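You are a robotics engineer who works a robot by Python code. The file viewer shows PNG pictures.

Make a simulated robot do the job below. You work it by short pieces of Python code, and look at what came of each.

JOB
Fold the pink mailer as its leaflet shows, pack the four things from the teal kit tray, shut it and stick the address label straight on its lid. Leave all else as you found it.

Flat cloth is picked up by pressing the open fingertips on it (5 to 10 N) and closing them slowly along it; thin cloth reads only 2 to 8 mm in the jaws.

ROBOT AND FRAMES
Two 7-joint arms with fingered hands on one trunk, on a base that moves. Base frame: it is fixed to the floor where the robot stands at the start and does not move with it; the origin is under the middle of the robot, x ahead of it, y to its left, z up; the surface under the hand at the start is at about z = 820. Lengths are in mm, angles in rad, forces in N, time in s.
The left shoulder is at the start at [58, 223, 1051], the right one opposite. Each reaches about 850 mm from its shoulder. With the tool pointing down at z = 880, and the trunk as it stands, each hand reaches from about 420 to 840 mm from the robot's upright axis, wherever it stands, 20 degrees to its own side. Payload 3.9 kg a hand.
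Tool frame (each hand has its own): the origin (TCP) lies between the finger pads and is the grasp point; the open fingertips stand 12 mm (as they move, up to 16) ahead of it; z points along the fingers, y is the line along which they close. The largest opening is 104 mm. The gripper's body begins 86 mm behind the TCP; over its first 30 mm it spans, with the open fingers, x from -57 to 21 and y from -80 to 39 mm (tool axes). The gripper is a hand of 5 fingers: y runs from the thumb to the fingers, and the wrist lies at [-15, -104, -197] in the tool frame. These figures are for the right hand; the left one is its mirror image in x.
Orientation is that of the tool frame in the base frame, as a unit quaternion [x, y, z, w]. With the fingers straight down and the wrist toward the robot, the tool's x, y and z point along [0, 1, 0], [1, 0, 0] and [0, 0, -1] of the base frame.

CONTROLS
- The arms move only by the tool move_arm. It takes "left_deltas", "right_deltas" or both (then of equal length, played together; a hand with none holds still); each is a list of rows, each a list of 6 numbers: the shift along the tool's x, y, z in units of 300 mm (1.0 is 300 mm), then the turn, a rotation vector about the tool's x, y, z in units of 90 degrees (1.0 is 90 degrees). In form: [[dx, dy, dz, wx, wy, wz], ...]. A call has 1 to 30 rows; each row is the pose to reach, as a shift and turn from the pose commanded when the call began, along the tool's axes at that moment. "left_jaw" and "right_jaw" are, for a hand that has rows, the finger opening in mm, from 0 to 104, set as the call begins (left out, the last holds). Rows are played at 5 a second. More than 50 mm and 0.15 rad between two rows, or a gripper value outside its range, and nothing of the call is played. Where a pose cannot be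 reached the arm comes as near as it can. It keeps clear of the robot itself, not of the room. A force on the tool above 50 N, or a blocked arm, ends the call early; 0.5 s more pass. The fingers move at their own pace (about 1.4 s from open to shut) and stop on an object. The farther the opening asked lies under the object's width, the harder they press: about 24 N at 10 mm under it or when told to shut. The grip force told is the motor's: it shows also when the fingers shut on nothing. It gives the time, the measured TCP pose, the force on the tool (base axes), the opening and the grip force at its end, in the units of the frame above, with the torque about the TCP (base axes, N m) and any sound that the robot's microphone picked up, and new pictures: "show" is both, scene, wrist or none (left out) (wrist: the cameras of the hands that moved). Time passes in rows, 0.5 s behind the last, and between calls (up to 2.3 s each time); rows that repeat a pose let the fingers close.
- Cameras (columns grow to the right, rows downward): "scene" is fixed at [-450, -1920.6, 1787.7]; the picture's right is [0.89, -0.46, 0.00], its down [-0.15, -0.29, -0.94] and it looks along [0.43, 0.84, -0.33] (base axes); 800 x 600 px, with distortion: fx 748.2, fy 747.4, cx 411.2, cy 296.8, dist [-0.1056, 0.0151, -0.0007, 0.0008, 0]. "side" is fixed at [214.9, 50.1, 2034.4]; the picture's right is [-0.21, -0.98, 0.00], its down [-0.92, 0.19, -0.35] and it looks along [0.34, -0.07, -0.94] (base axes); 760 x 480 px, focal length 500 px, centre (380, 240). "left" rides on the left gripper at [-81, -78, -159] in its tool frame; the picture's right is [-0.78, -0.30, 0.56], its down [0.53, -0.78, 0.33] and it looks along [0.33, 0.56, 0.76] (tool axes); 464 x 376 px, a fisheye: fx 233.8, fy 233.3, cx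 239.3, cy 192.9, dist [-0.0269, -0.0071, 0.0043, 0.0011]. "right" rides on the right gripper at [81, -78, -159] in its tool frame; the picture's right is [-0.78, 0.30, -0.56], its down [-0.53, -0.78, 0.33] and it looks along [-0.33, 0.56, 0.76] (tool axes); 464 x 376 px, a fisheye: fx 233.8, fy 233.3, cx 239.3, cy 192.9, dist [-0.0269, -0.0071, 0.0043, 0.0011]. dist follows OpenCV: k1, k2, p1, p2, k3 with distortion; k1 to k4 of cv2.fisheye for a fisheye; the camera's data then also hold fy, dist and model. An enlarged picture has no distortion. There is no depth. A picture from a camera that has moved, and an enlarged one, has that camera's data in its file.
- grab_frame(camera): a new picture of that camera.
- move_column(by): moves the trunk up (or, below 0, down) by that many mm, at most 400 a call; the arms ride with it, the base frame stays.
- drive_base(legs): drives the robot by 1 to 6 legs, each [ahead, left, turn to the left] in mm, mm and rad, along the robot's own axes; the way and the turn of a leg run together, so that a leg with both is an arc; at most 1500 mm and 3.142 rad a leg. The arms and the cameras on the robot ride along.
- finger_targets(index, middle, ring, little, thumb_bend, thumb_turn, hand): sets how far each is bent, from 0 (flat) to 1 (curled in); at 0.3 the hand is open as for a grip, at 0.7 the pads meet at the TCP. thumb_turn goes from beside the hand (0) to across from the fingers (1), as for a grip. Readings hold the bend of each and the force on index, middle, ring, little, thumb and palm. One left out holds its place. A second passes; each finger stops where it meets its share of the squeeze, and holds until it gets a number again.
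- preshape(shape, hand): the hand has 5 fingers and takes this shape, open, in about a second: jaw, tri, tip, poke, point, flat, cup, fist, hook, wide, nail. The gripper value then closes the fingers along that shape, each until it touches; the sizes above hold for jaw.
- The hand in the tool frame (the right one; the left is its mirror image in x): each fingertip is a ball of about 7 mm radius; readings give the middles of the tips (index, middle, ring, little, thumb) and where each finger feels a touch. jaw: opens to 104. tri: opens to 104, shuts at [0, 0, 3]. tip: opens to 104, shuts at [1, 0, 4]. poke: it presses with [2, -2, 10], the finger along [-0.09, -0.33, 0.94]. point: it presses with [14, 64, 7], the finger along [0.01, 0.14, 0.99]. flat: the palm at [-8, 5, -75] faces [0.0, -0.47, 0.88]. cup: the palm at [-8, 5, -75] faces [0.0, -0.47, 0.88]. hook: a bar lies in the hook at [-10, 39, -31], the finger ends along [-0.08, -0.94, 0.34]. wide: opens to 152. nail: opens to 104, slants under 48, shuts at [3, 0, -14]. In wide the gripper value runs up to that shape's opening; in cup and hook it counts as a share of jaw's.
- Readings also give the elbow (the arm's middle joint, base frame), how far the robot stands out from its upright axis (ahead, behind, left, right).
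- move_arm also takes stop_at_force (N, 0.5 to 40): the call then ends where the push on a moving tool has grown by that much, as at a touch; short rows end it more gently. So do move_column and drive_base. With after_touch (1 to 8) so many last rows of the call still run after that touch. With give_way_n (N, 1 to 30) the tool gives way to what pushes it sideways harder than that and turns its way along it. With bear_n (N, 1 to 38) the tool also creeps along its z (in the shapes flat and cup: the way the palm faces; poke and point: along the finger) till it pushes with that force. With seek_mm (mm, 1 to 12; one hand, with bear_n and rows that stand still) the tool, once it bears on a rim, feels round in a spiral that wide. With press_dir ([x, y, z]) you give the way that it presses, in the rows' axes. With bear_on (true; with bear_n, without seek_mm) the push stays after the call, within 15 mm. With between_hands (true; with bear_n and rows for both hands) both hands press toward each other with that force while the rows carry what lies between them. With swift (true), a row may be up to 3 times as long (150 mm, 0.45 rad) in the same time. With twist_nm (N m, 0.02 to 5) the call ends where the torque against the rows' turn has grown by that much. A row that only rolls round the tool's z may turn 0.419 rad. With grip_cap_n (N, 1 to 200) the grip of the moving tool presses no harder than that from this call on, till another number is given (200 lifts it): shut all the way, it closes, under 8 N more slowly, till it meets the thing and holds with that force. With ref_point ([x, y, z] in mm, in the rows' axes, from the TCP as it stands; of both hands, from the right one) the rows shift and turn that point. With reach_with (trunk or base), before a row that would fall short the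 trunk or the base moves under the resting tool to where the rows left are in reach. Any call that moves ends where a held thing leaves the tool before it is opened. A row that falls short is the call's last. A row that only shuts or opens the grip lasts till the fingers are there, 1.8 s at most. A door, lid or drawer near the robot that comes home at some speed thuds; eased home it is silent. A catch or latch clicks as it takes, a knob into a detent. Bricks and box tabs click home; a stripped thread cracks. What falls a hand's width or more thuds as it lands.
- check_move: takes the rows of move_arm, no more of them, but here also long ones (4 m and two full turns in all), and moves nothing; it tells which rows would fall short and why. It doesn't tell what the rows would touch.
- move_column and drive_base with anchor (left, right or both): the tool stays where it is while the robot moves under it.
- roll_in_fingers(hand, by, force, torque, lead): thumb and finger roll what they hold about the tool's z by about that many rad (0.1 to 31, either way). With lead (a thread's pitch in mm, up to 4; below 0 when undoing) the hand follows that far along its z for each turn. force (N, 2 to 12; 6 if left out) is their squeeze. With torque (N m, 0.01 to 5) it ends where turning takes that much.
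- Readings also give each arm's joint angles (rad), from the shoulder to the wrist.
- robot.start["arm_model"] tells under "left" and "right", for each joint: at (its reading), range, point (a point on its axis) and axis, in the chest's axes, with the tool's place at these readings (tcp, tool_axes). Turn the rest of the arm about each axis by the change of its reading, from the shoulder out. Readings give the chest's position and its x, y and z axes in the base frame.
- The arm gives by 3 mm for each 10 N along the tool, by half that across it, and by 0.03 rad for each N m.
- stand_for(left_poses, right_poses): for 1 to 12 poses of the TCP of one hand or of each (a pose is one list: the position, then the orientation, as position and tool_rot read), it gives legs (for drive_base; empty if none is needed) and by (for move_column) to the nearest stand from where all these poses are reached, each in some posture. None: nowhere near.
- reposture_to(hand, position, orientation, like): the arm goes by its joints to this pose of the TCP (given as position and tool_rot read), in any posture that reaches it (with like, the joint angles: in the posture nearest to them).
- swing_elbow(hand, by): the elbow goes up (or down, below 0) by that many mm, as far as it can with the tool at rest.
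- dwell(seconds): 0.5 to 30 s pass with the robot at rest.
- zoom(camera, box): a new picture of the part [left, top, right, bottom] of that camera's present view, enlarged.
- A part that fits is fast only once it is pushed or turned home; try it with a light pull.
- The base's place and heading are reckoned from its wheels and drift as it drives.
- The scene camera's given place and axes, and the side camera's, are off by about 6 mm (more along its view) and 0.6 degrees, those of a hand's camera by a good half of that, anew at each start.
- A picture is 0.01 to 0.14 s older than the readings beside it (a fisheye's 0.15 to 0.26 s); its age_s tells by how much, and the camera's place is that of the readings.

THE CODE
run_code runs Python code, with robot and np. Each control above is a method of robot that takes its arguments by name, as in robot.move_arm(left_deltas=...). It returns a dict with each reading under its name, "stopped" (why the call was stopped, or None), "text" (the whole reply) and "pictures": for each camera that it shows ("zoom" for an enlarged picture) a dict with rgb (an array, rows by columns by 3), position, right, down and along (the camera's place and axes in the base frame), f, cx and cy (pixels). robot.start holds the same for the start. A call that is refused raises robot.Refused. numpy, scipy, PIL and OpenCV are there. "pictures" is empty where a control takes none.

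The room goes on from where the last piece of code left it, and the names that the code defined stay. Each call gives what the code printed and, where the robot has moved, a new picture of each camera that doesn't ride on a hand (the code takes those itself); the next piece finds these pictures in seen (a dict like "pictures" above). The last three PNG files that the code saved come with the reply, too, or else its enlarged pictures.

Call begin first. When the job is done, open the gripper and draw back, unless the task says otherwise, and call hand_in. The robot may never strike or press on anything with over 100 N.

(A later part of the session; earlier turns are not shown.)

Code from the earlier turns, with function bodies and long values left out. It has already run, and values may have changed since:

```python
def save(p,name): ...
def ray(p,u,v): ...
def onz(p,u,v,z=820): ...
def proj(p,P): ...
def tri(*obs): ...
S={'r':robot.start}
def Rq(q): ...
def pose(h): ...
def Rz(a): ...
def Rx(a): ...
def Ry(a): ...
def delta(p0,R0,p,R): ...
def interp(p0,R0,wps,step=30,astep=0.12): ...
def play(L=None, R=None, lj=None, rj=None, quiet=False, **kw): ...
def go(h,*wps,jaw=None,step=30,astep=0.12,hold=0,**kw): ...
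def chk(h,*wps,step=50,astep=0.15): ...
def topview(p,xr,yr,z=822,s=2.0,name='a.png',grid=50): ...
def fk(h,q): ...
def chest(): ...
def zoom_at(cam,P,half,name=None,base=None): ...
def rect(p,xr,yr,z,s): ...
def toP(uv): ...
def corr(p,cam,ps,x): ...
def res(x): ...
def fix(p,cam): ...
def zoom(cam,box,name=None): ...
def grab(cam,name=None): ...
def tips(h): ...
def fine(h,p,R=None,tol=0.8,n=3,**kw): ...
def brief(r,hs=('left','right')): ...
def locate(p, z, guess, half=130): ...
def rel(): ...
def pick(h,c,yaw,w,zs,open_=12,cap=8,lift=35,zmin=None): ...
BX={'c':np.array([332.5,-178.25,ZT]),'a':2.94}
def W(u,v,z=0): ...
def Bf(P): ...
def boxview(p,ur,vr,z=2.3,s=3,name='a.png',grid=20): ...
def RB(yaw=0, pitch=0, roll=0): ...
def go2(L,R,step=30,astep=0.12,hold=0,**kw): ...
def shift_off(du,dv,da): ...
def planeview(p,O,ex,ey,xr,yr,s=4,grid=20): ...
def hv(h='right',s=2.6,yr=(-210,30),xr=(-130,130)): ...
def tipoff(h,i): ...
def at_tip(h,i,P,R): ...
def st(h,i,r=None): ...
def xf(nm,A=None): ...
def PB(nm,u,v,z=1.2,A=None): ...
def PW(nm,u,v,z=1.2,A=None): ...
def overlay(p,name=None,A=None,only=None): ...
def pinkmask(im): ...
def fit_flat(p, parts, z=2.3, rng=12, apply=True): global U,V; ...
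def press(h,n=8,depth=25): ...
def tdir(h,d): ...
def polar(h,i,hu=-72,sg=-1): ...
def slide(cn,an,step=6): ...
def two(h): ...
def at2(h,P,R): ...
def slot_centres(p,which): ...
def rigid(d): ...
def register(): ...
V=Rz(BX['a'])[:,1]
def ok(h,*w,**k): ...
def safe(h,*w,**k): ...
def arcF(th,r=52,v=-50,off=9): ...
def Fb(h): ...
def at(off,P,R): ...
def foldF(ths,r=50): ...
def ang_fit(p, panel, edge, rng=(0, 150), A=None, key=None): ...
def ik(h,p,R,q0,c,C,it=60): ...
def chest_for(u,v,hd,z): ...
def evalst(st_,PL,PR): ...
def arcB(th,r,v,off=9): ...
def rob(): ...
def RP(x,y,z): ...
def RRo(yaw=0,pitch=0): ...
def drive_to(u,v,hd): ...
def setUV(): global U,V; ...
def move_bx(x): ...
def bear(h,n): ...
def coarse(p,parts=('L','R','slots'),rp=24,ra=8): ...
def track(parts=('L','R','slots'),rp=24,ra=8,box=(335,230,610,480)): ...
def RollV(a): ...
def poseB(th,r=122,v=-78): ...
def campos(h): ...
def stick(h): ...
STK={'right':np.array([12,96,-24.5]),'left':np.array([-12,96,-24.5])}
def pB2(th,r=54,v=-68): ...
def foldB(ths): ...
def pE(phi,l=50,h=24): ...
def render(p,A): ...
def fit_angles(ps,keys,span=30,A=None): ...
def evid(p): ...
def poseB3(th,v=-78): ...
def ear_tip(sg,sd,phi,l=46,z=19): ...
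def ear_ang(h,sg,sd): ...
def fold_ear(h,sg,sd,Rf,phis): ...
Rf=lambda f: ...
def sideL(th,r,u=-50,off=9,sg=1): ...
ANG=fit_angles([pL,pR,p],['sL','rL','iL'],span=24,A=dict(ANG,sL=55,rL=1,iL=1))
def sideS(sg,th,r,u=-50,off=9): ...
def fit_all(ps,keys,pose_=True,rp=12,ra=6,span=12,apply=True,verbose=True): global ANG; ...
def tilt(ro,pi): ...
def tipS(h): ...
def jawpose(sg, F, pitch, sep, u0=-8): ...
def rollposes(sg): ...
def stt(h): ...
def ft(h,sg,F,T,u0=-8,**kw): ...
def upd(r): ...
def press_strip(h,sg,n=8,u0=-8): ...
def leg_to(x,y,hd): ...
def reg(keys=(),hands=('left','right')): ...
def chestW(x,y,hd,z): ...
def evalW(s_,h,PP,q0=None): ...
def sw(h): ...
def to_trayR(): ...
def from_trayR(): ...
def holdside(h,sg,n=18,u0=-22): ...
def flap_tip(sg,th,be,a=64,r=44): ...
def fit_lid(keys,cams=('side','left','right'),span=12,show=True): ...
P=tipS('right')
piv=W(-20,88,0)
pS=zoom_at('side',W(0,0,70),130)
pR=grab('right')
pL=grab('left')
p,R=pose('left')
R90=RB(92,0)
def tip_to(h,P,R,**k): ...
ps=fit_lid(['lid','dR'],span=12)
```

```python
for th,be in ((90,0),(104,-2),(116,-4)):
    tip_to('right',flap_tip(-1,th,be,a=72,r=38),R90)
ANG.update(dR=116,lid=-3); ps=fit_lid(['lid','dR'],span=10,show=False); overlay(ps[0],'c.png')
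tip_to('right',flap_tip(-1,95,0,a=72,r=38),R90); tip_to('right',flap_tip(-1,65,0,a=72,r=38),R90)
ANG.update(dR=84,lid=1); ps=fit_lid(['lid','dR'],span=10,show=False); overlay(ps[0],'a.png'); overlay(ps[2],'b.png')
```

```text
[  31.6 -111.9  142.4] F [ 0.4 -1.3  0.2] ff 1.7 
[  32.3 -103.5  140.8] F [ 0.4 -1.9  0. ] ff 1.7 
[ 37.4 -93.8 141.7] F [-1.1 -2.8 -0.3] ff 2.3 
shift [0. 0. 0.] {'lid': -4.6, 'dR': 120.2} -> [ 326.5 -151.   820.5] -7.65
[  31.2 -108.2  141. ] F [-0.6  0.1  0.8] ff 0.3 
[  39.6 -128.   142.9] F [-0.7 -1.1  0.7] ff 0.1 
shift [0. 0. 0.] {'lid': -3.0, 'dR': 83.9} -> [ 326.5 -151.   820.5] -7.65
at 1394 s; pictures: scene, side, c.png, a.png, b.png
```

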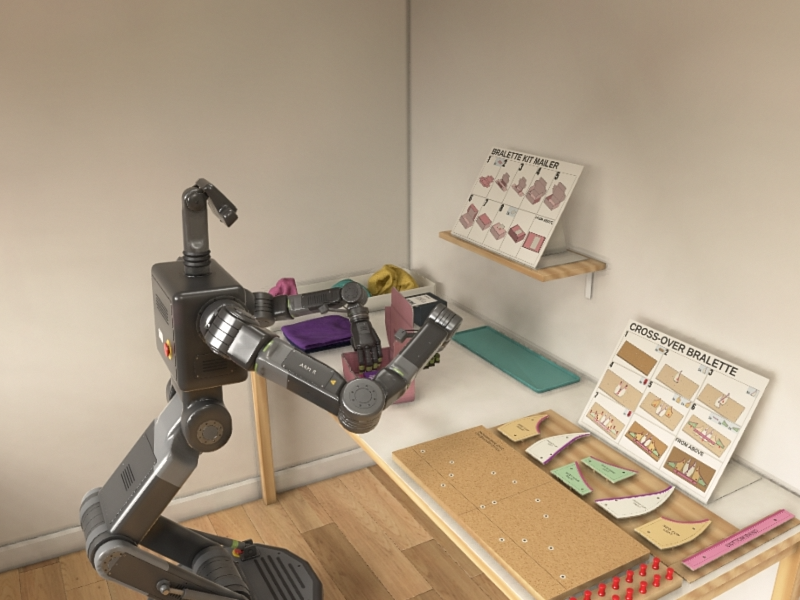

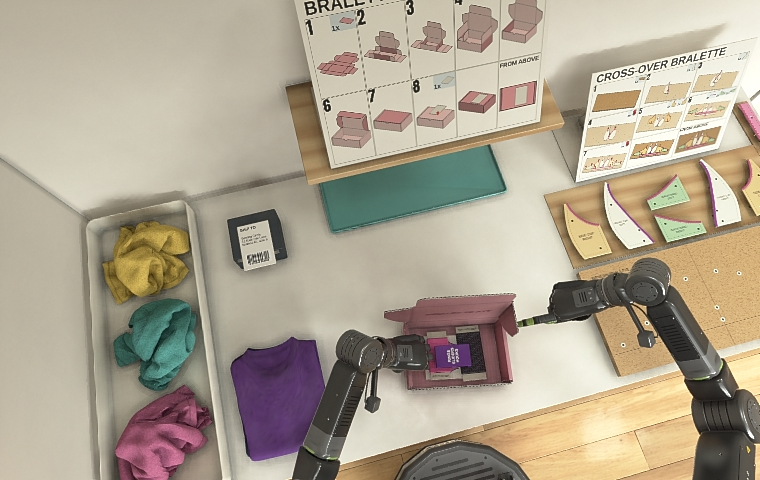

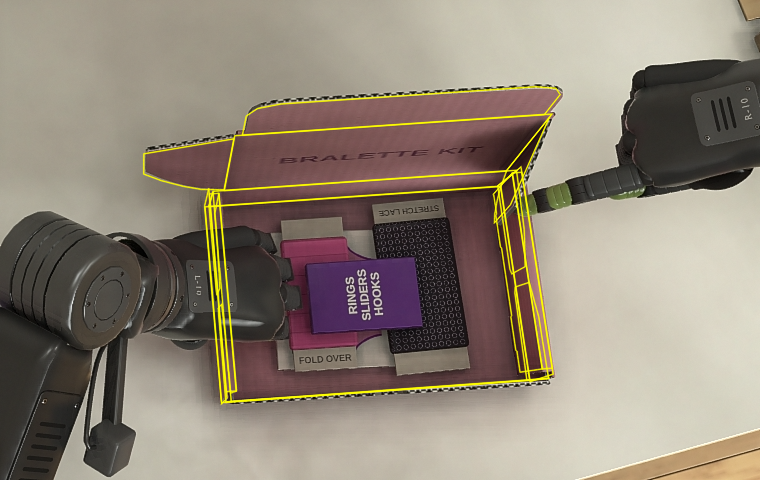

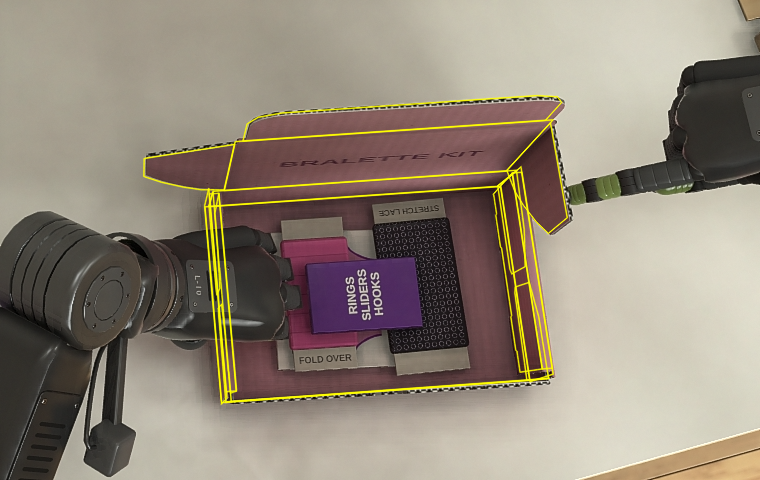

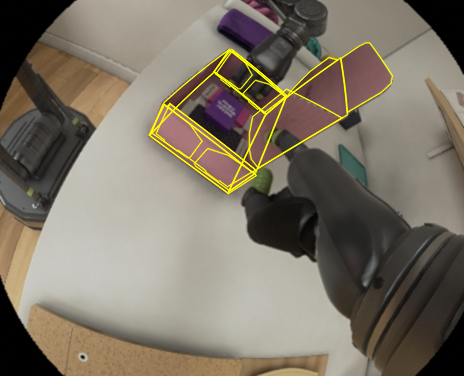

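```python
for th,be in ((100,-3),(114,-4),(121.5,-5)):
    tip_to('right',flap_tip(-1,th,be,a=72,r=38),R90)
ANG.update(dR=125,lid=-5); ps=fit_lid(['lid','dR'],span=8,show=False)
tip_to('right',flap_tip(-1,95,-2,a=72,r=38),R90); tip_to('right',flap_tip(-1,60,0,a=72,r=38),R90)
tip_to('right',W(0,-200,130),RB(80,0),step=20)
ANG.update(dR=88,lid=-3); ps=fit_lid(['lid','dR'],span=8,show=False); overlay(ps[0],'a.png'); overlay(ps[2],'b.png')
```

```text
[  33.9 -104.4  139.9] F [ 0.  -1.7 -0.3] ff 1.4 
[ 36.6 -97.  144.9] F [-0.5  0.   0.3] ff 1.0 
[ 37.6 -90.3 144.9] F [-0.2 -1.2 -0.9] ff 1.3 
shift [0. 0. 0.] {'lid': -7.2, 'dR': 124.2} -> [ 326.5 -151.   820.5] -7.65
[  34.2 -108.3  141.9] F [ 0.2 -0.5  0.6] ff 0.2 
[  40.8 -129.4  140.7] F [-0.5  0.5 -0.2] ff 0.0 
[  -2.7 -201.3  128.8] F [-0.   0.2  0.8] ff 0.0 
shift [0. 0. 0.] {'lid': -3.5, 'dR': 88.5} -> [ 326.5 -151.   820.5] -7.65
at 1404 s; pictures: scene, side, a.png, b.png
```

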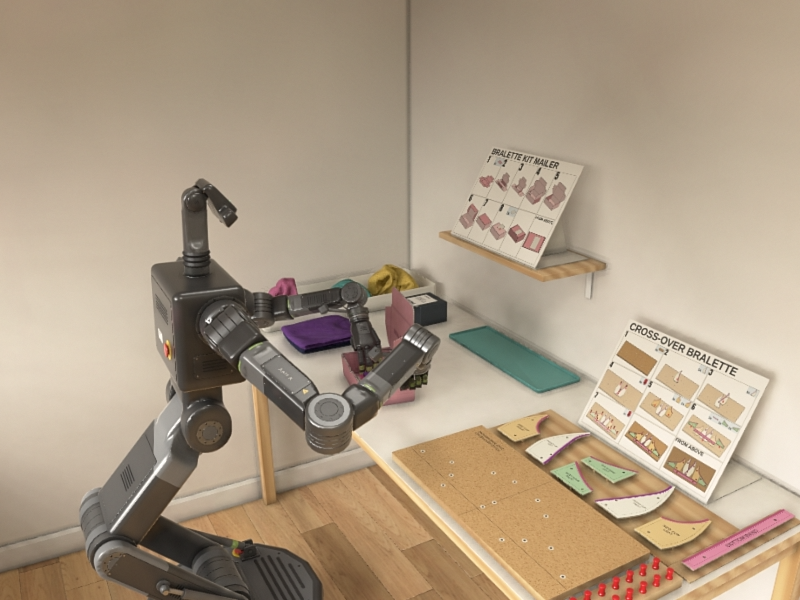

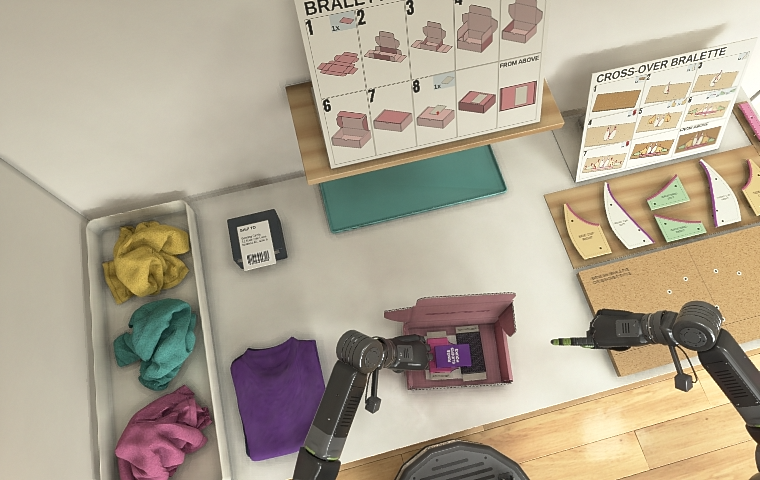

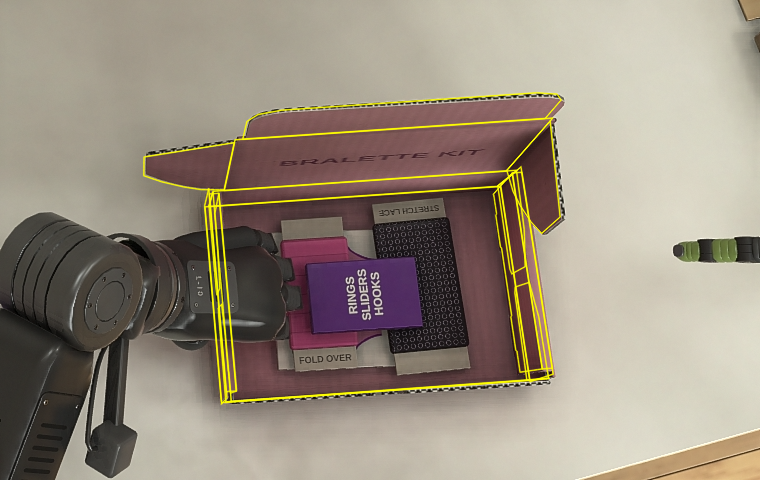

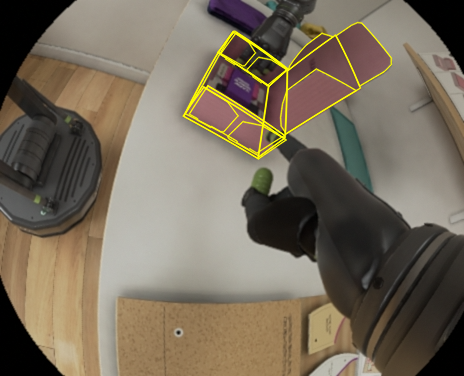

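```python
p,R=pose('left'); safe('left',p+[0,0,25],p+[0,0,95],step=12); safe('left',(W(-60,230,150),RB(-60,0)))
safe('right',(W(-50,-270,140),RB(60,0)))
upd(robot.preshape(shape='jaw',hand='right')); stick('left')
t=W(-500,0,0); leg_to(t[0],t[1],BX['a']); print(Bf(pose('left')[0]),Bf(pose('right')[0]))
safe('right',(W(-70,-200,130),RB(60,0)),jaw=26); safe('left',(W(-80,260,130),RB(-55,0)))
ps=reg(['B','lid','dL']); overlay(ps[0],'a.png')
```

```text
[[-12.2, 96.0, -23.8], [10.4, -7.3, -57.9], [25.3, -9.4, -63.0], [41.9, -11.1, -67.0], [-11.6, 37.5, -33.8]] [0.0, 1.0, 1.0, 1.0, 1.0, 0.93]
robot [-166.7    -79.2     -0.136] None
[-38.54 227.25 150.2 ] [-119.662 -267.339  142.   ]
shift [-1.8 -0.6 -0.4] {} -> [ 324.6 -151.4  820.5] -8.1
shift [ 4.1 -1.8  0.4] {} -> [ 328.5 -153.7  820.5] -7.72
shift [-0.  -0.2 -0.1] {'B': 90.7, 'lid': -2.8, 'dL': 0.0} -> [ 328.4 -153.8  820.5] -7.83
at 1426 s; pictures: scene, side, a.png
```

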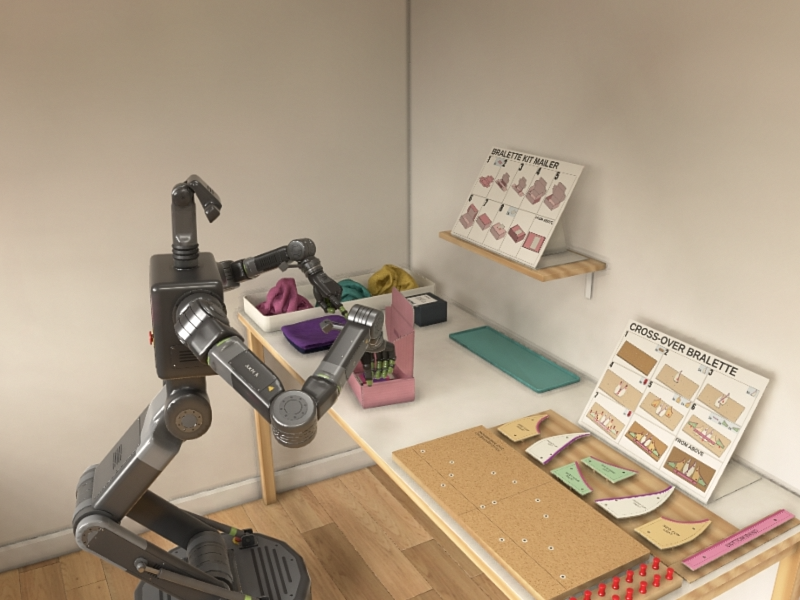

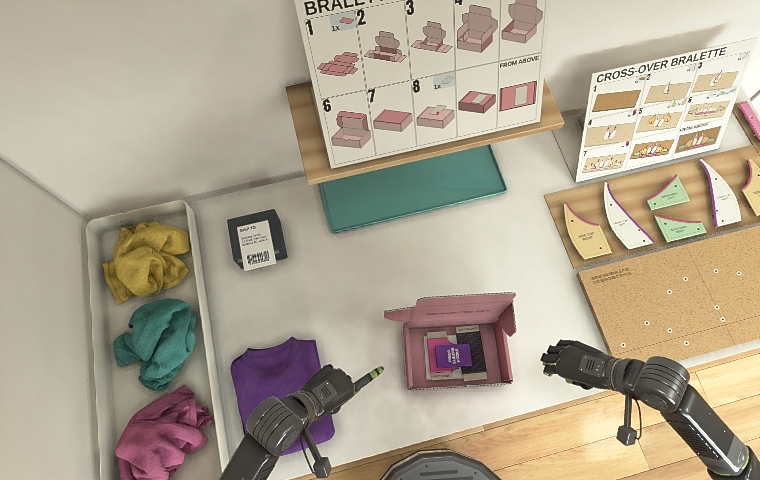

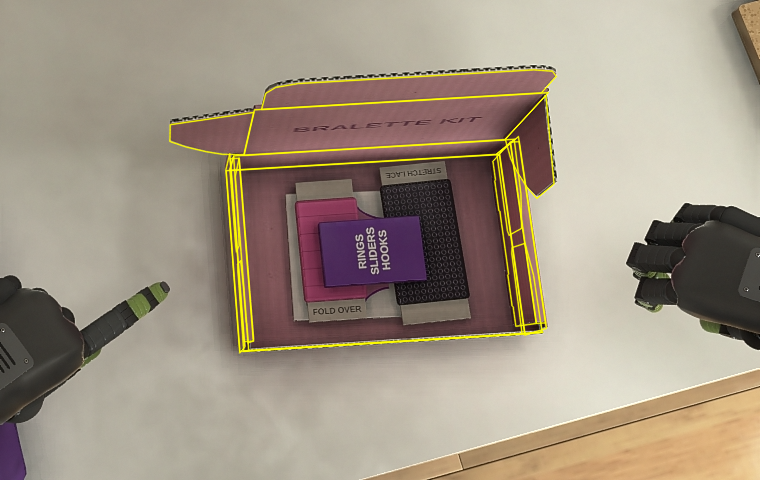

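```python
Rr=RB(90,0); u0=-47
safe('right',(W(u0,-170,120),Rr),(W(u0,-110,100),Rr)); fine('right',W(u0,-108,92),Rr)
r=go('right',(W(u0,-108,30),Rr),step=6,stop_at_force=3,quiet=True); assert not r['stopped'],r['stopped']
press('right',32)
Rm=RB(-92,0); Bn=90.7
safe('left',at(STK['left'],W(20,220,140),RB(-75,0)),at(STK['left'],W(92,200,141),Rm))
tip_to('left',flap_tip(1,-5,-3,a=72,r=42),Rm,step=10)
ps=fit_lid(['lid','dL','dR'],span=6,show=False)
for th,be in ((12,2),(25,6),(40,7),(55,6),(72,3)):
    tip_to('left',flap_tip(1,th,be,a=72,r=38),Rm)
ANG.update(dL=72,lid=3); ps=fit_lid(['lid','dL'],span=12)
```

```text
right fine err [ 0.5 -1.4  0.9]
right p [ 268.1 -249.9  832.8] q [0.069 0.998 0.015 0.005] F [-1.4 -0.7 23.5] w 26.5 g 0.0 ff [25.2, 9.0, 0.0, 0.0, 0.0, 0.1]
tips [[-52.7, -86.3, 9.2], [-35.5, -84.7, 9.5], [-18.2, -82.6, 13.3], [-3.4, -81.1, 24.8], [-46.7, -124.2, 9.4]]
[ 89.5 144.1 139.7] F [-0.2 -0.7 -0.4] ff 0.0 
shift [0. 0. 0.] {'lid': -3.4, 'dL': -1.7, 'dR': 90.0} -> [ 328.4 -153.8  820.5] -7.83
[ 70.  142.5 139.6] F [ 1.3  0.6 -0.9] ff 1.4 
[ 54.8 141.9 140.3] F [ 4.1  2.4 -0.7] ff 3.4 
[ 44.7 139.5 138.2] F [ 3.8  2.2 -1. ] ff 4.1 
[ 38.7 131.5 140.4] F [4.4 2.6 2.9] ff 6.2 
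[ 33.5 123.3 140.3] F [5.2 1.4 1.8] ff 5.0 
shift [0. 0. 0.] {'lid': 25.2, 'dL': 111.7} -> [ 328.4 -153.8  820.5] -7.83
at 1449 s; pictures: scene, side, a.png, b.png, c.png
```

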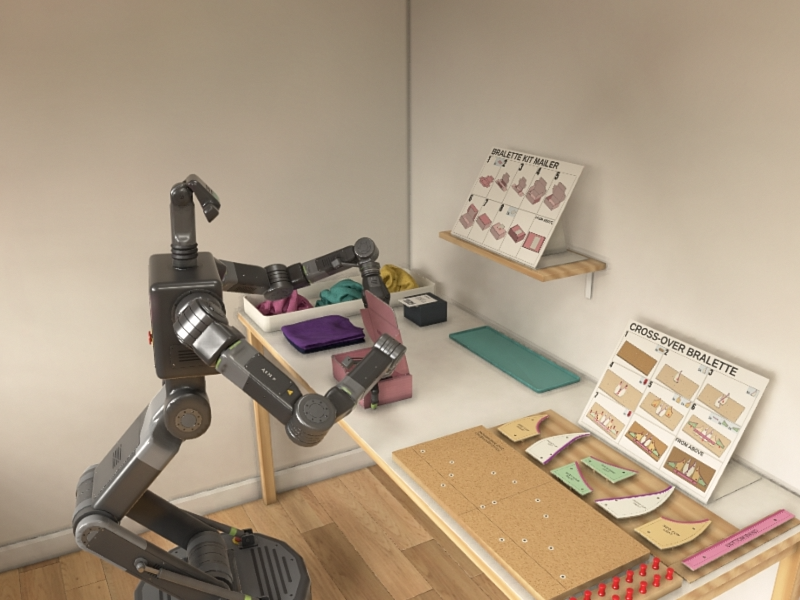

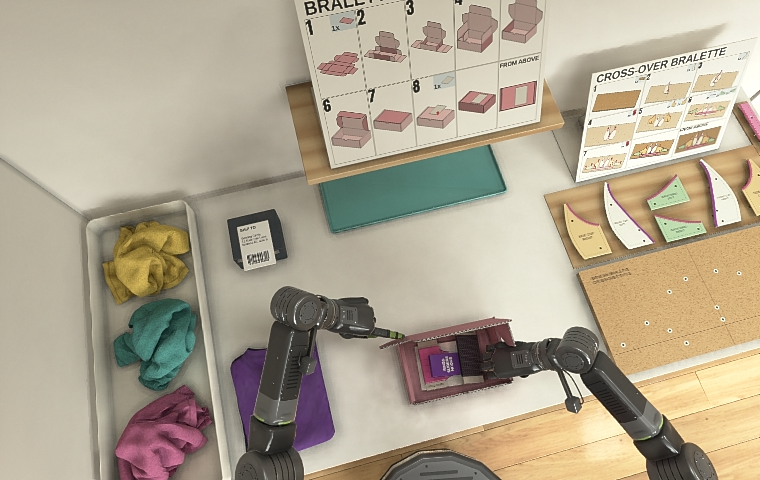

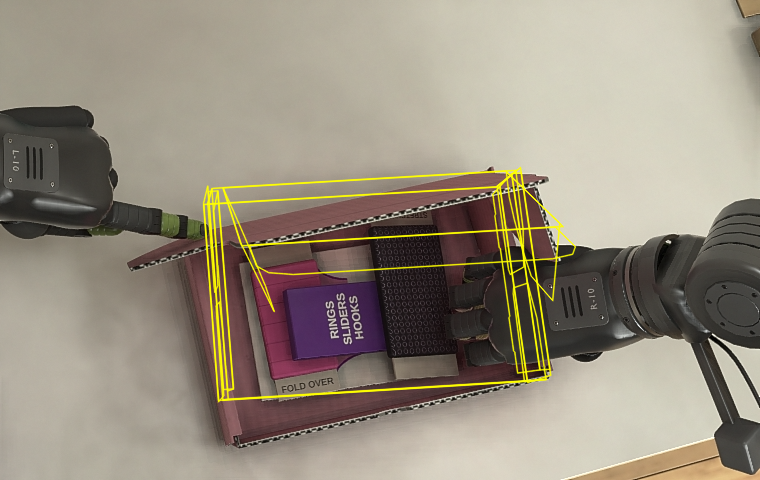

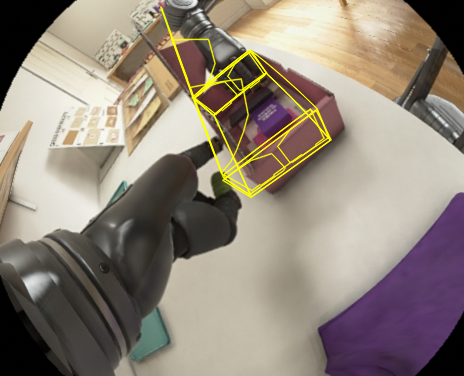

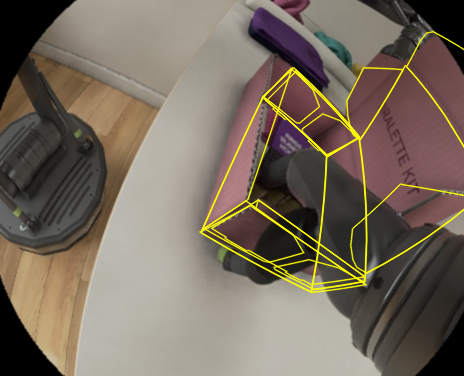

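```python
P=tipS('left'); tip_to('left',W(P[0]+40,P[1]+15,P[2]),Rm); 
piv=W(-47,-86,0); BX['c']=piv+Rz(11)@(BX['c']-piv); BX['a']+=11; setUV(); ANG.update(lid=5,dL=10,B=91)
ps=[zoom_at('side',W(0,0,70),130),grab('left'),grab('right')]; fit_all(ps,['B','lid','dL','dR'],rp=8,ra=4,span=8)
overlay(ps[0],'a.png'); overlay(ps[1],'b.png'); overlay(ps[2],'c.png'); print(np.round(Bf(tips('right')),1),tipS('left')); st('right',0)
```

```text
[ 69.9 137.1 137.1] F [-0.4  0.4  0.4] ff 0.0 
shift [ 1.3  2.4 -3. ] {'B': 92.7, 'lid': -0.5, 'dL': 6.0, 'dR': 77.9} -> [ 313.5 -141.7  820.5] 0.19
[[ -51.2  -86.7    9.7]
 [ -35.7  -88.9   10.7]
 [ -17.6  -90.2   13.5]
 [  -3.5  -90.2   26. ]
 [ -51.4 -127.7    9.8]] [103.243 113.785 137.065]
right tip [-51.2 -86.7   9.7] F [-7.3 -0.7 31.9] ff [29.8, 2.5, 0.0, 0.0, 0.0, 0.1]
at 1452 s; pictures: scene, side, a.png, b.png, c.png
```

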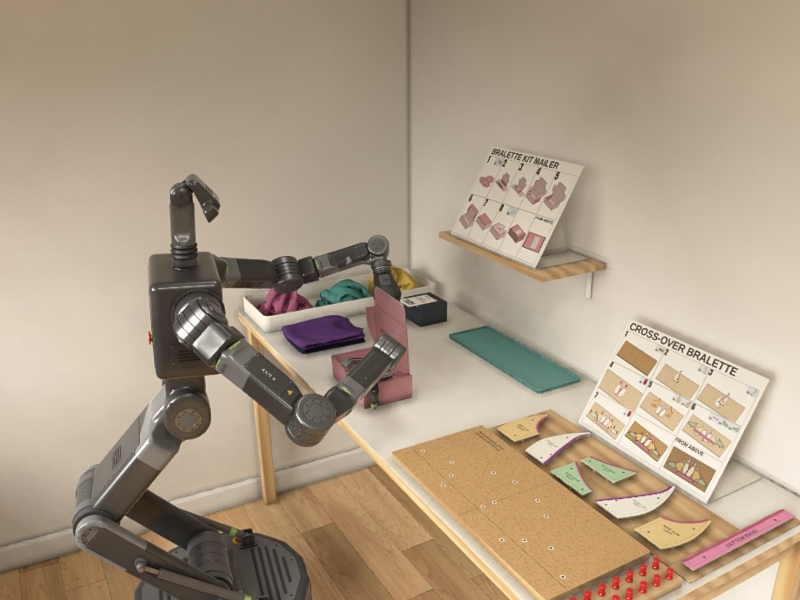

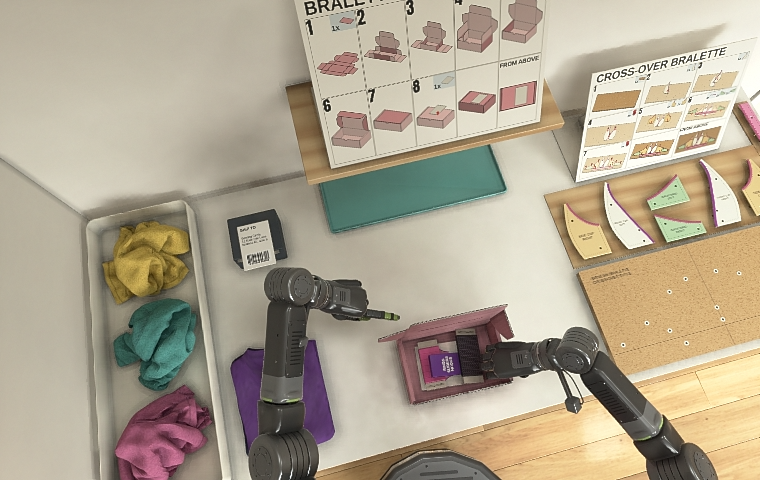

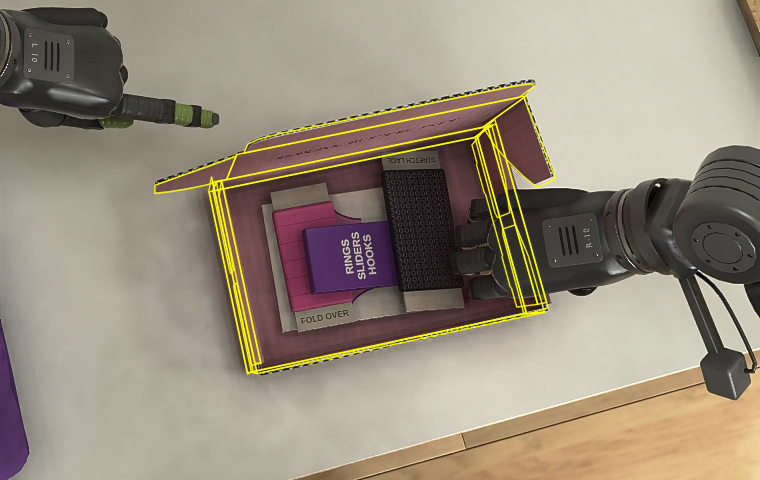

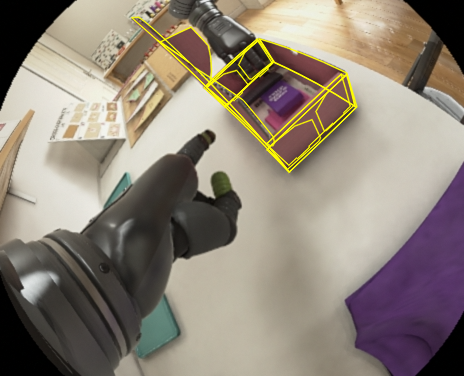

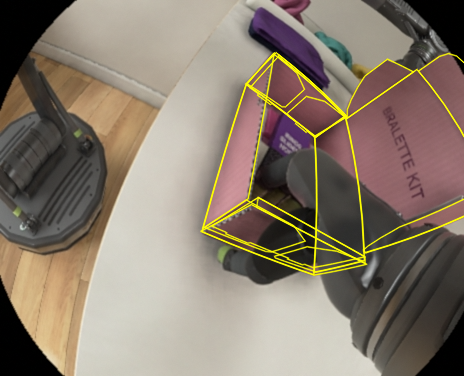

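```python
zoom_at('side',W(0,0,20),50,'c.png')
Rm=RB(-92,0); Bn=92.7
tip_to('left',flap_tip(1,-5,-1,a=66,r=50),Rm,step=10)
def flap_step(h,sg,dth,r=48,a=68,R=None):
    global Bn
    k='dL' if sg>0 else 'dR'; Bn=ANG['B']
    tip_to(h,flap_tip(sg,ANG[k]+dth,ANG['lid'],a=a,r=r),R or RB(-92*sg,0))
    ANG[k]+=dth*0.6
    ps=[zoom_at('side',W(0,0,90),130),grab(h)]; fit_all(ps,['lid',k],rp=1.5,ra=1.5,span=8); return ps
for i in range(4):
    ps=flap_step('left',1,16,r=49)
overlay(ps[0],'a.png'); overlay(ps[1],'b.png')
```

```text
[ 80.9 151.2 134.8] F [0.3 0.7 0.7] ff 0.1 
[ 57.6 152.1 137.9] F [ 1.5  1.4 -0.3] ff 1.6 
shift [2.6 1.8 0.6] {'lid': 4.3, 'dL': 11.1} -> [ 316.1 -139.9  820.5] 0.78
[ 47.5 151.7 135. ] F [ 2.2  0.5 -0.1] ff 2.1 
shift [ 0.1 -0.5  0.1] {'lid': 7.4, 'dL': 22.4} -> [ 316.2 -140.4  820.5] 0.83
[ 33.3 146.4 132.5] F [ 2.4  0.8 -0.2] ff 2.2 
shift [-0.8  0.4  0. ] {'lid': 9.8, 'dL': 37.2} -> [ 315.4 -140.   820.5] 0.87
[ 20.2 140.9 127.8] F [ 0.3 -0.2  0.5] ff 0.1 
shift [ 0.7 -0.3  0.2] {'lid': 9.8, 'dL': 66.6} -> [ 316.1 -140.2  820.5] 1.11
at 1459 s; pictures: scene, side, c.png, a.png, b.png
```

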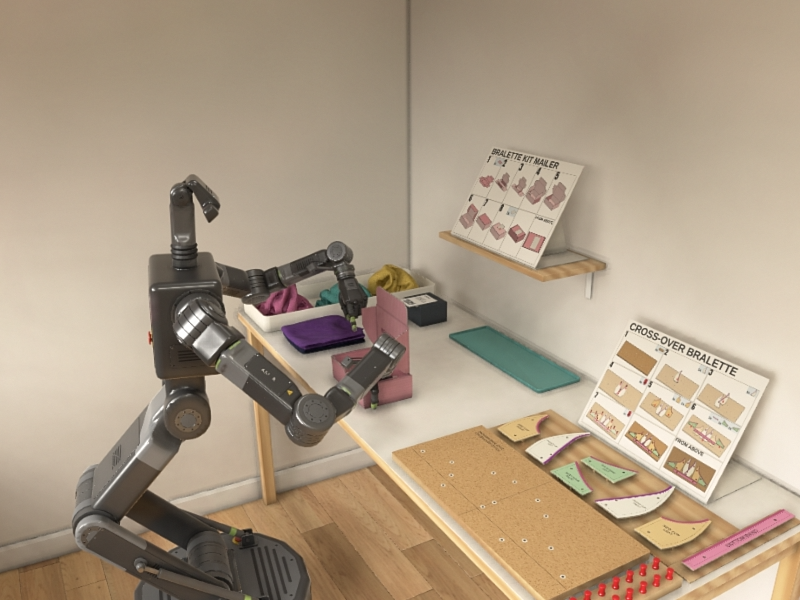

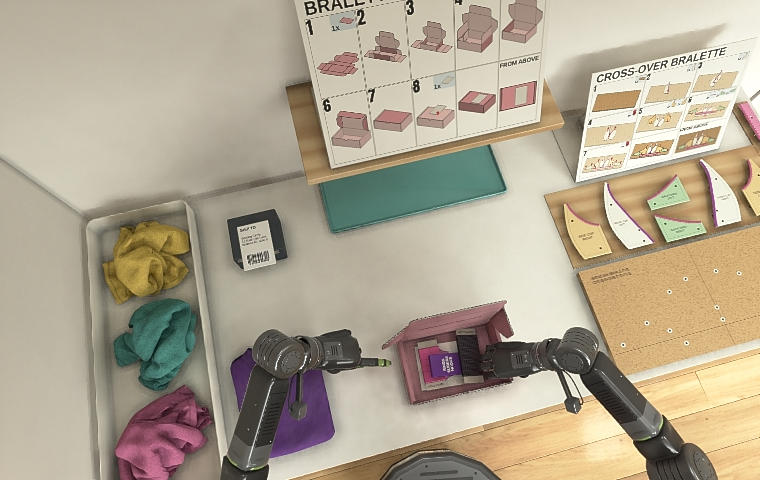

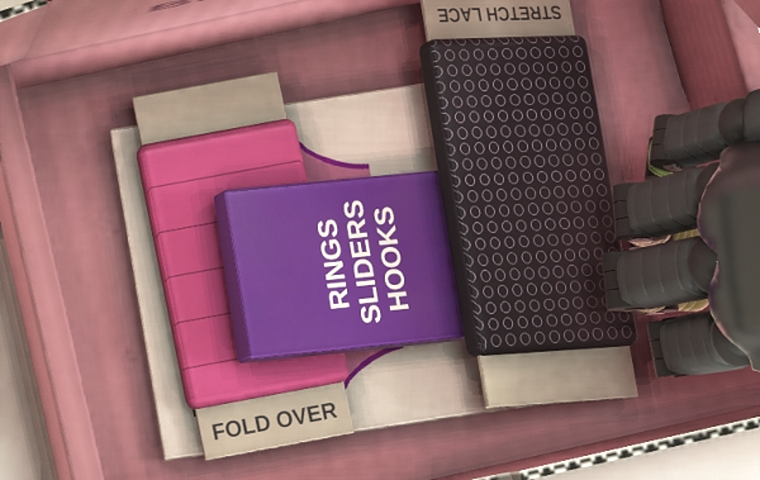

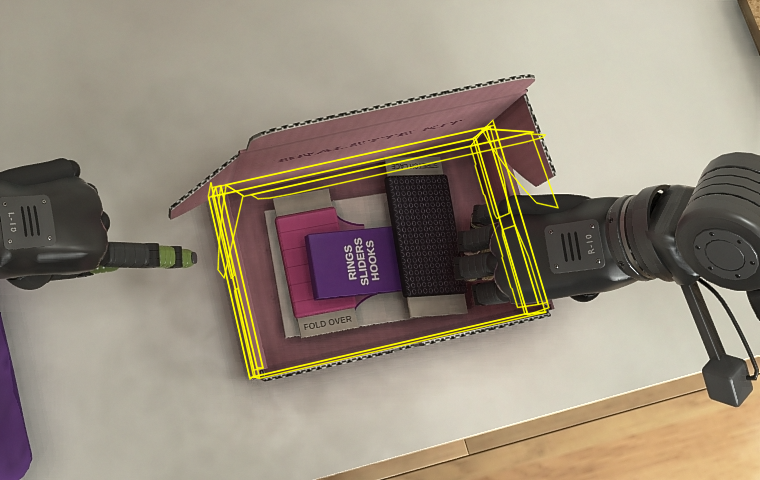

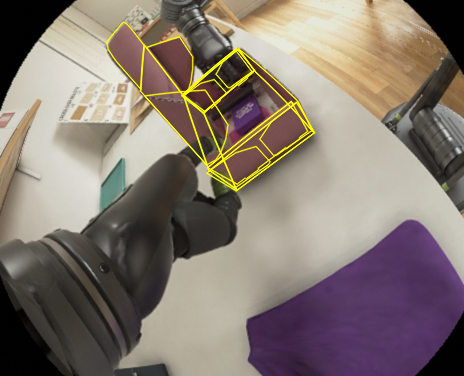

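```python
tip_to('left',W(22,185,135),Rm,step=15); tip_to('left',W(68,180,140),Rm,step=15)
ANG.update(lid=-1,dL=33); ps=[zoom_at('side',W(0,0,90),130),grab('left'),grab('right')]; fit_all(ps,['lid','dL','dR'],rp=2,ra=1.5,span=8)
Bn=ANG['B']; b0=ANG['lid']
tip_to('left',flap_tip(1,22,b0,a=72,r=40),Rm,step=10)
for th,be in ((45,3),(60,6),(75,5),(90,0)):
    tip_to('left',flap_tip(1,th,b0+be,a=72,r=39),Rm)
    if S['r']['left_finger forces'][0]>4: break
ANG.update(dL=th,lid=b0+be); ps=fit_lid(['lid','dL'],span=10)
```

```text
[ 22.  184.4 135. ] F [-0.5  0.5 -0.3] ff 0.0 
[ 68.3 178.4 138.7] F [ 0.4  0.5 -0.4] ff 0.1 
shift [-0.2 -1.1 -0.4] {'lid': -1.8, 'dL': 24.3, 'dR': 80.1} -> [ 315.9 -141.3  820.5] 0.72
[ 60.  142.6 141.9] F [0.7 0.5 0. ] ff 0.4 
[ 44.6 139.1 139.5] F [ 1.2  1.9 -0.7] ff 2.0 
[ 32.3 130.4 135.7] F [ 2.5  1.6 -0.7] ff 2.9 
[ 25.3 121.3 138.1] F [ 0.2  2.6 -0.5] ff 2.4 
[ 29.  113.1 139.9] F [ 1.1  2.4 -1.8] ff 2.8 
shift [0. 0. 0.] {'lid': -0.3, 'dL': 87.0} -> [ 315.9 -141.3  820.5] 0.72
at 1471 s; pictures: scene, side, a.png, b.png, c.png
```

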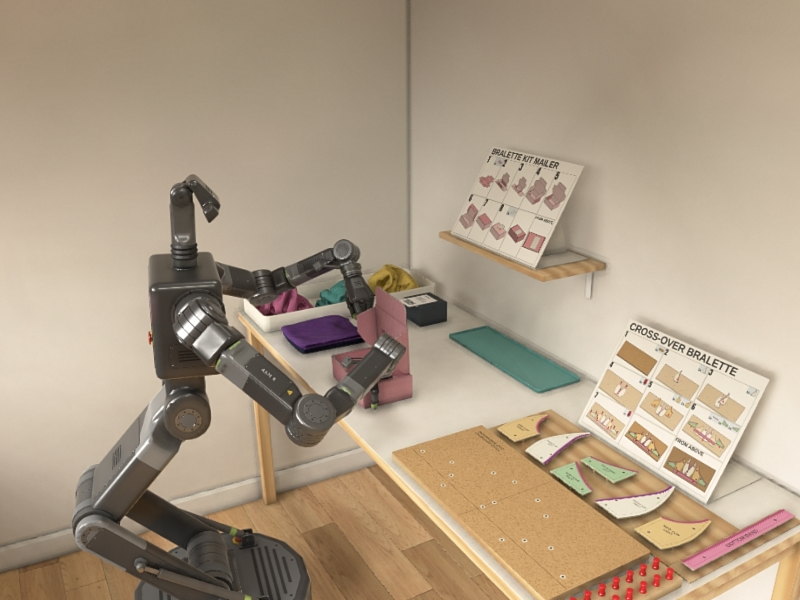

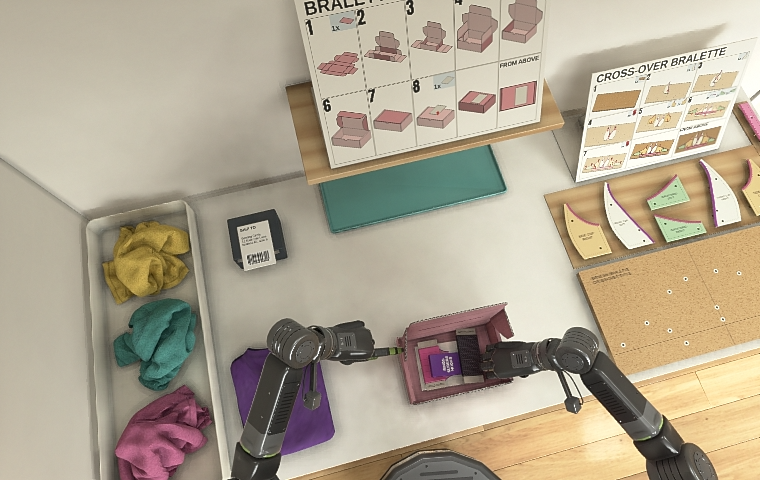

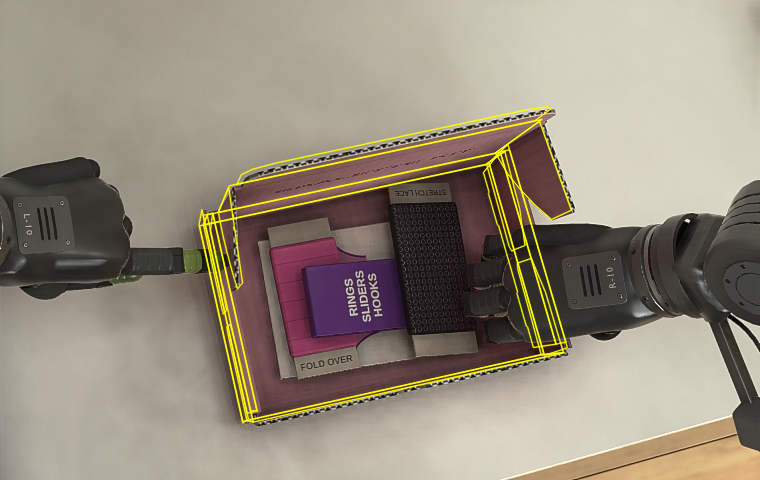

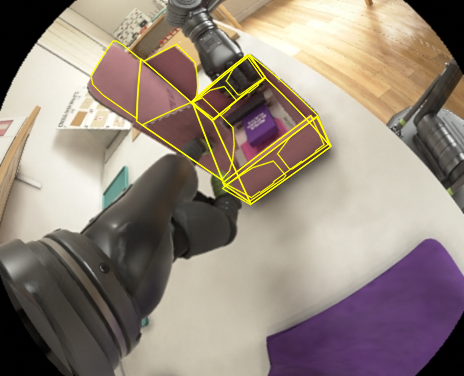

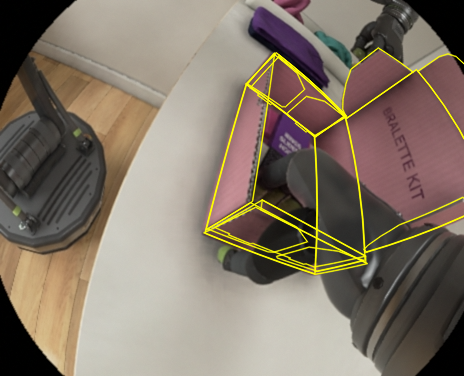

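```python
for th,be in ((104,-2),(115,-4),(122,-5)):
    tip_to('left',flap_tip(1,th,b0+be,a=72,r=39),Rm)
ANG.update(dL=122,lid=b0-5); ps=fit_lid(['lid','dL'],span=8,show=False); overlay(zoom_at('side',W(30,80,150),50),'c.png')
tip_to('left',flap_tip(1,95,b0-2,a=72,r=38),Rm); tip_to('left',flap_tip(1,60,b0,a=72,r=38),Rm)
tip_to('left',W(0,200,130),RB(-80,0),step=20)
ANG.update(dL=87,lid=-4); ps=fit_lid(['lid','dL','dR'],span=8,show=False); overlay(zoom_at('side',W(30,0,150),90),'a.png'); overlay(ps[1],'b.png')
```

```text
[ 29.5 102.6 144.3] F [-0.6  2.1 -0.1] ff 1.9 
[ 33.1  95.8 138.9] F [-0.1  2.8 -1.1] ff 2.8 
[ 37.1  89.7 145.4] F [-0.9  1.5 -0.6] ff 2.3 
shift [0. 0. 0.] {'lid': -9.8, 'dL': 123.3} -> [ 315.9 -141.3  820.5] 0.72
[ 30.  106.8 141.2] F [0.  0.9 0. ] ff 0.9 
[ 38.2 131.5 143.2] F [0.5 0.8 0.7] ff 0.0 
[ -0.3 200.1 128.4] F [-0.8  0.1 -0.8] ff 0.0 
shift [0. 0. 0.] {'lid': -5.8, 'dL': 87.8, 'dR': 79.3} -> [ 315.9 -141.3  820.5] 0.72
at 1482 s; pictures: scene, side, c.png, a.png, b.png
```

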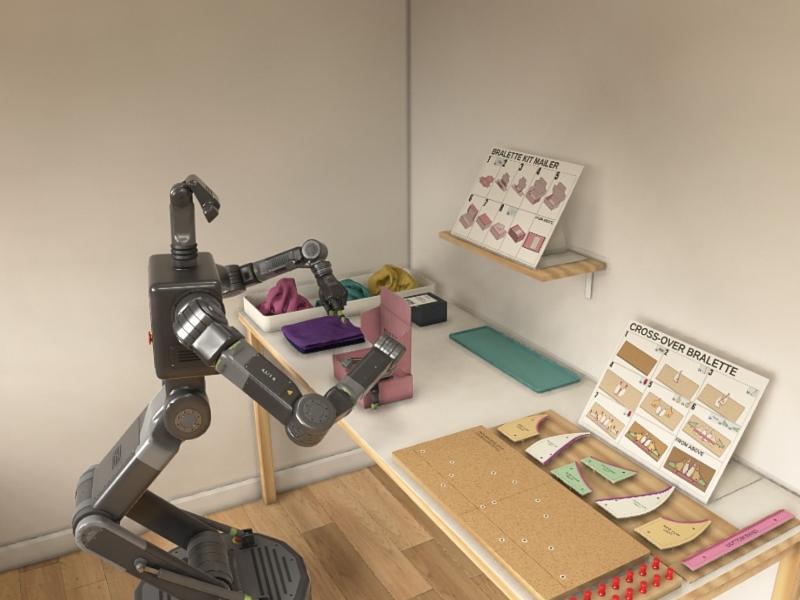

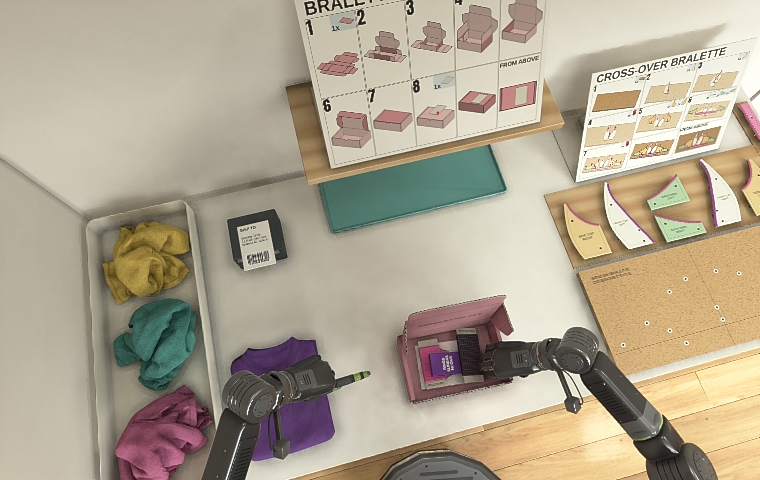

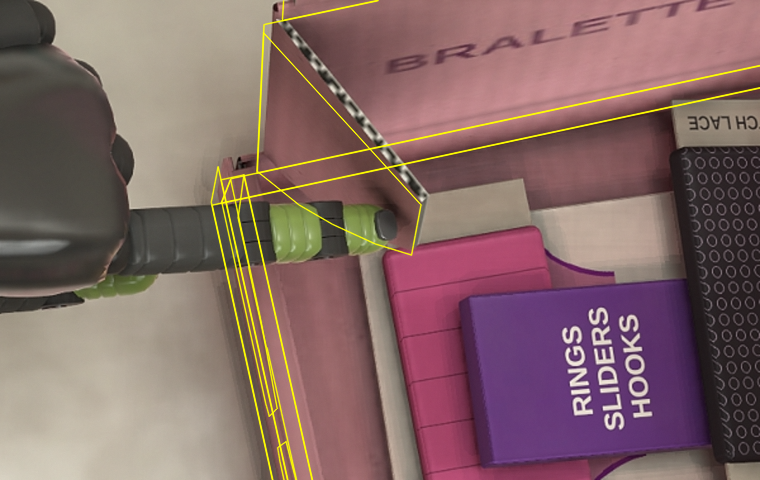

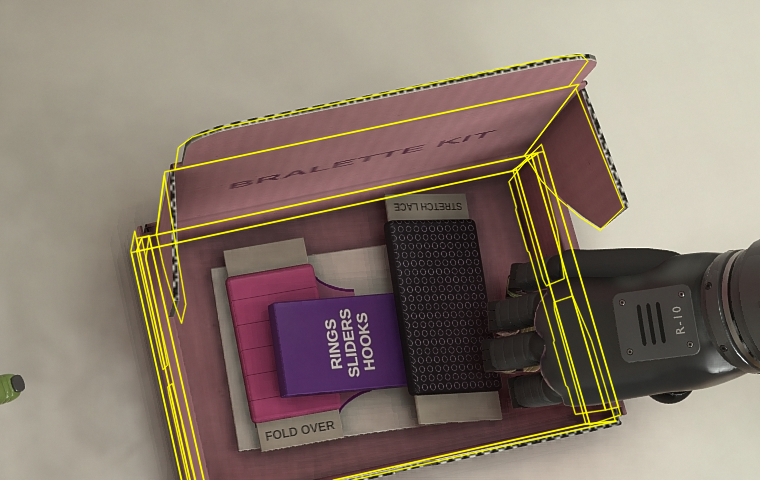

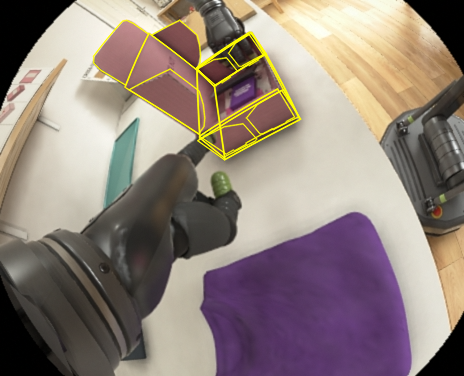

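```python
ANG.update(dL=80); ps=[zoom_at('side',W(0,0,90),130),grab('left'),grab('right')]; fit_all(ps,['lid','dR'],rp=3,ra=1.5,span=4)
b0=ANG['lid']; Bn=ANG['B']
tip_to('left',flap_tip(1,62,b0,a=72,r=38),Rm,step=15)
for th,be in ((95,0),(115,-2),(124,-4),(130,-6)):
    tip_to('left',flap_tip(1,th,b0+be,a=72,r=38),Rm)
ANG.update(dL=130,lid=b0-6); fit_lid(['lid'],span=6,show=False); overlay(zoom_at('side',W(30,80,150),50),'c.png')
tip_to('left',flap_tip(1,100,b0-2,a=72,r=38),Rm); tip_to('left',flap_tip(1,65,b0,a=72,r=38),Rm)
tip_to('left',W(0,200,130),RB(-80,0),step=20)
ANG.update(dL=88,lid=b0-1); ps=fit_lid(['lid','dR'],span=6,show=False); overlay(zoom_at('side',W(30,80,150),50),'a.png'); overlay(ps[1],'b.png')
```

```text
shift [ 1.3 -1.3 -0.6] {'lid': -5.2, 'dR': 81.6} -> [ 317.1 -142.6  820.5] 0.13
[ 44.9 128.  143.1] F [-0.  -0.3 -0.6] ff 0.0 
[ 31.3 109.1 142.9] F [-0.1  1.1 -0.2] ff 1.0 
[ 39.1  94.5 141.6] F [-0.3  2.3 -0.1] ff 2.1 
[ 38.4  89.  146.1] F [-1.1  1.6 -0.6] ff 2.2 
[ 43.8  87.5 145. ] F [-1.3  2.5 -0.5] ff 2.2 
shift [0. 0. 0.] {'lid': -11.9} -> [ 317.1 -142.6  820.5] 0.13
[ 36.9 105.2 144.6] F [ 0.5  1.  -0.5] ff 0.6 
[ 40.5 126.7 142.2] F [0.6 0.4 0.1] ff 0.1 
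[  0.1 199.2 131.3] F [0.3 0.3 0.1] ff 0.0 
shift [0. 0. 0.] {'lid': -7.0, 'dR': 78.4} -> [ 317.1 -142.6  820.5] 0.13
at 1493 s; pictures: scene, side, c.png, a.png, b.png
```

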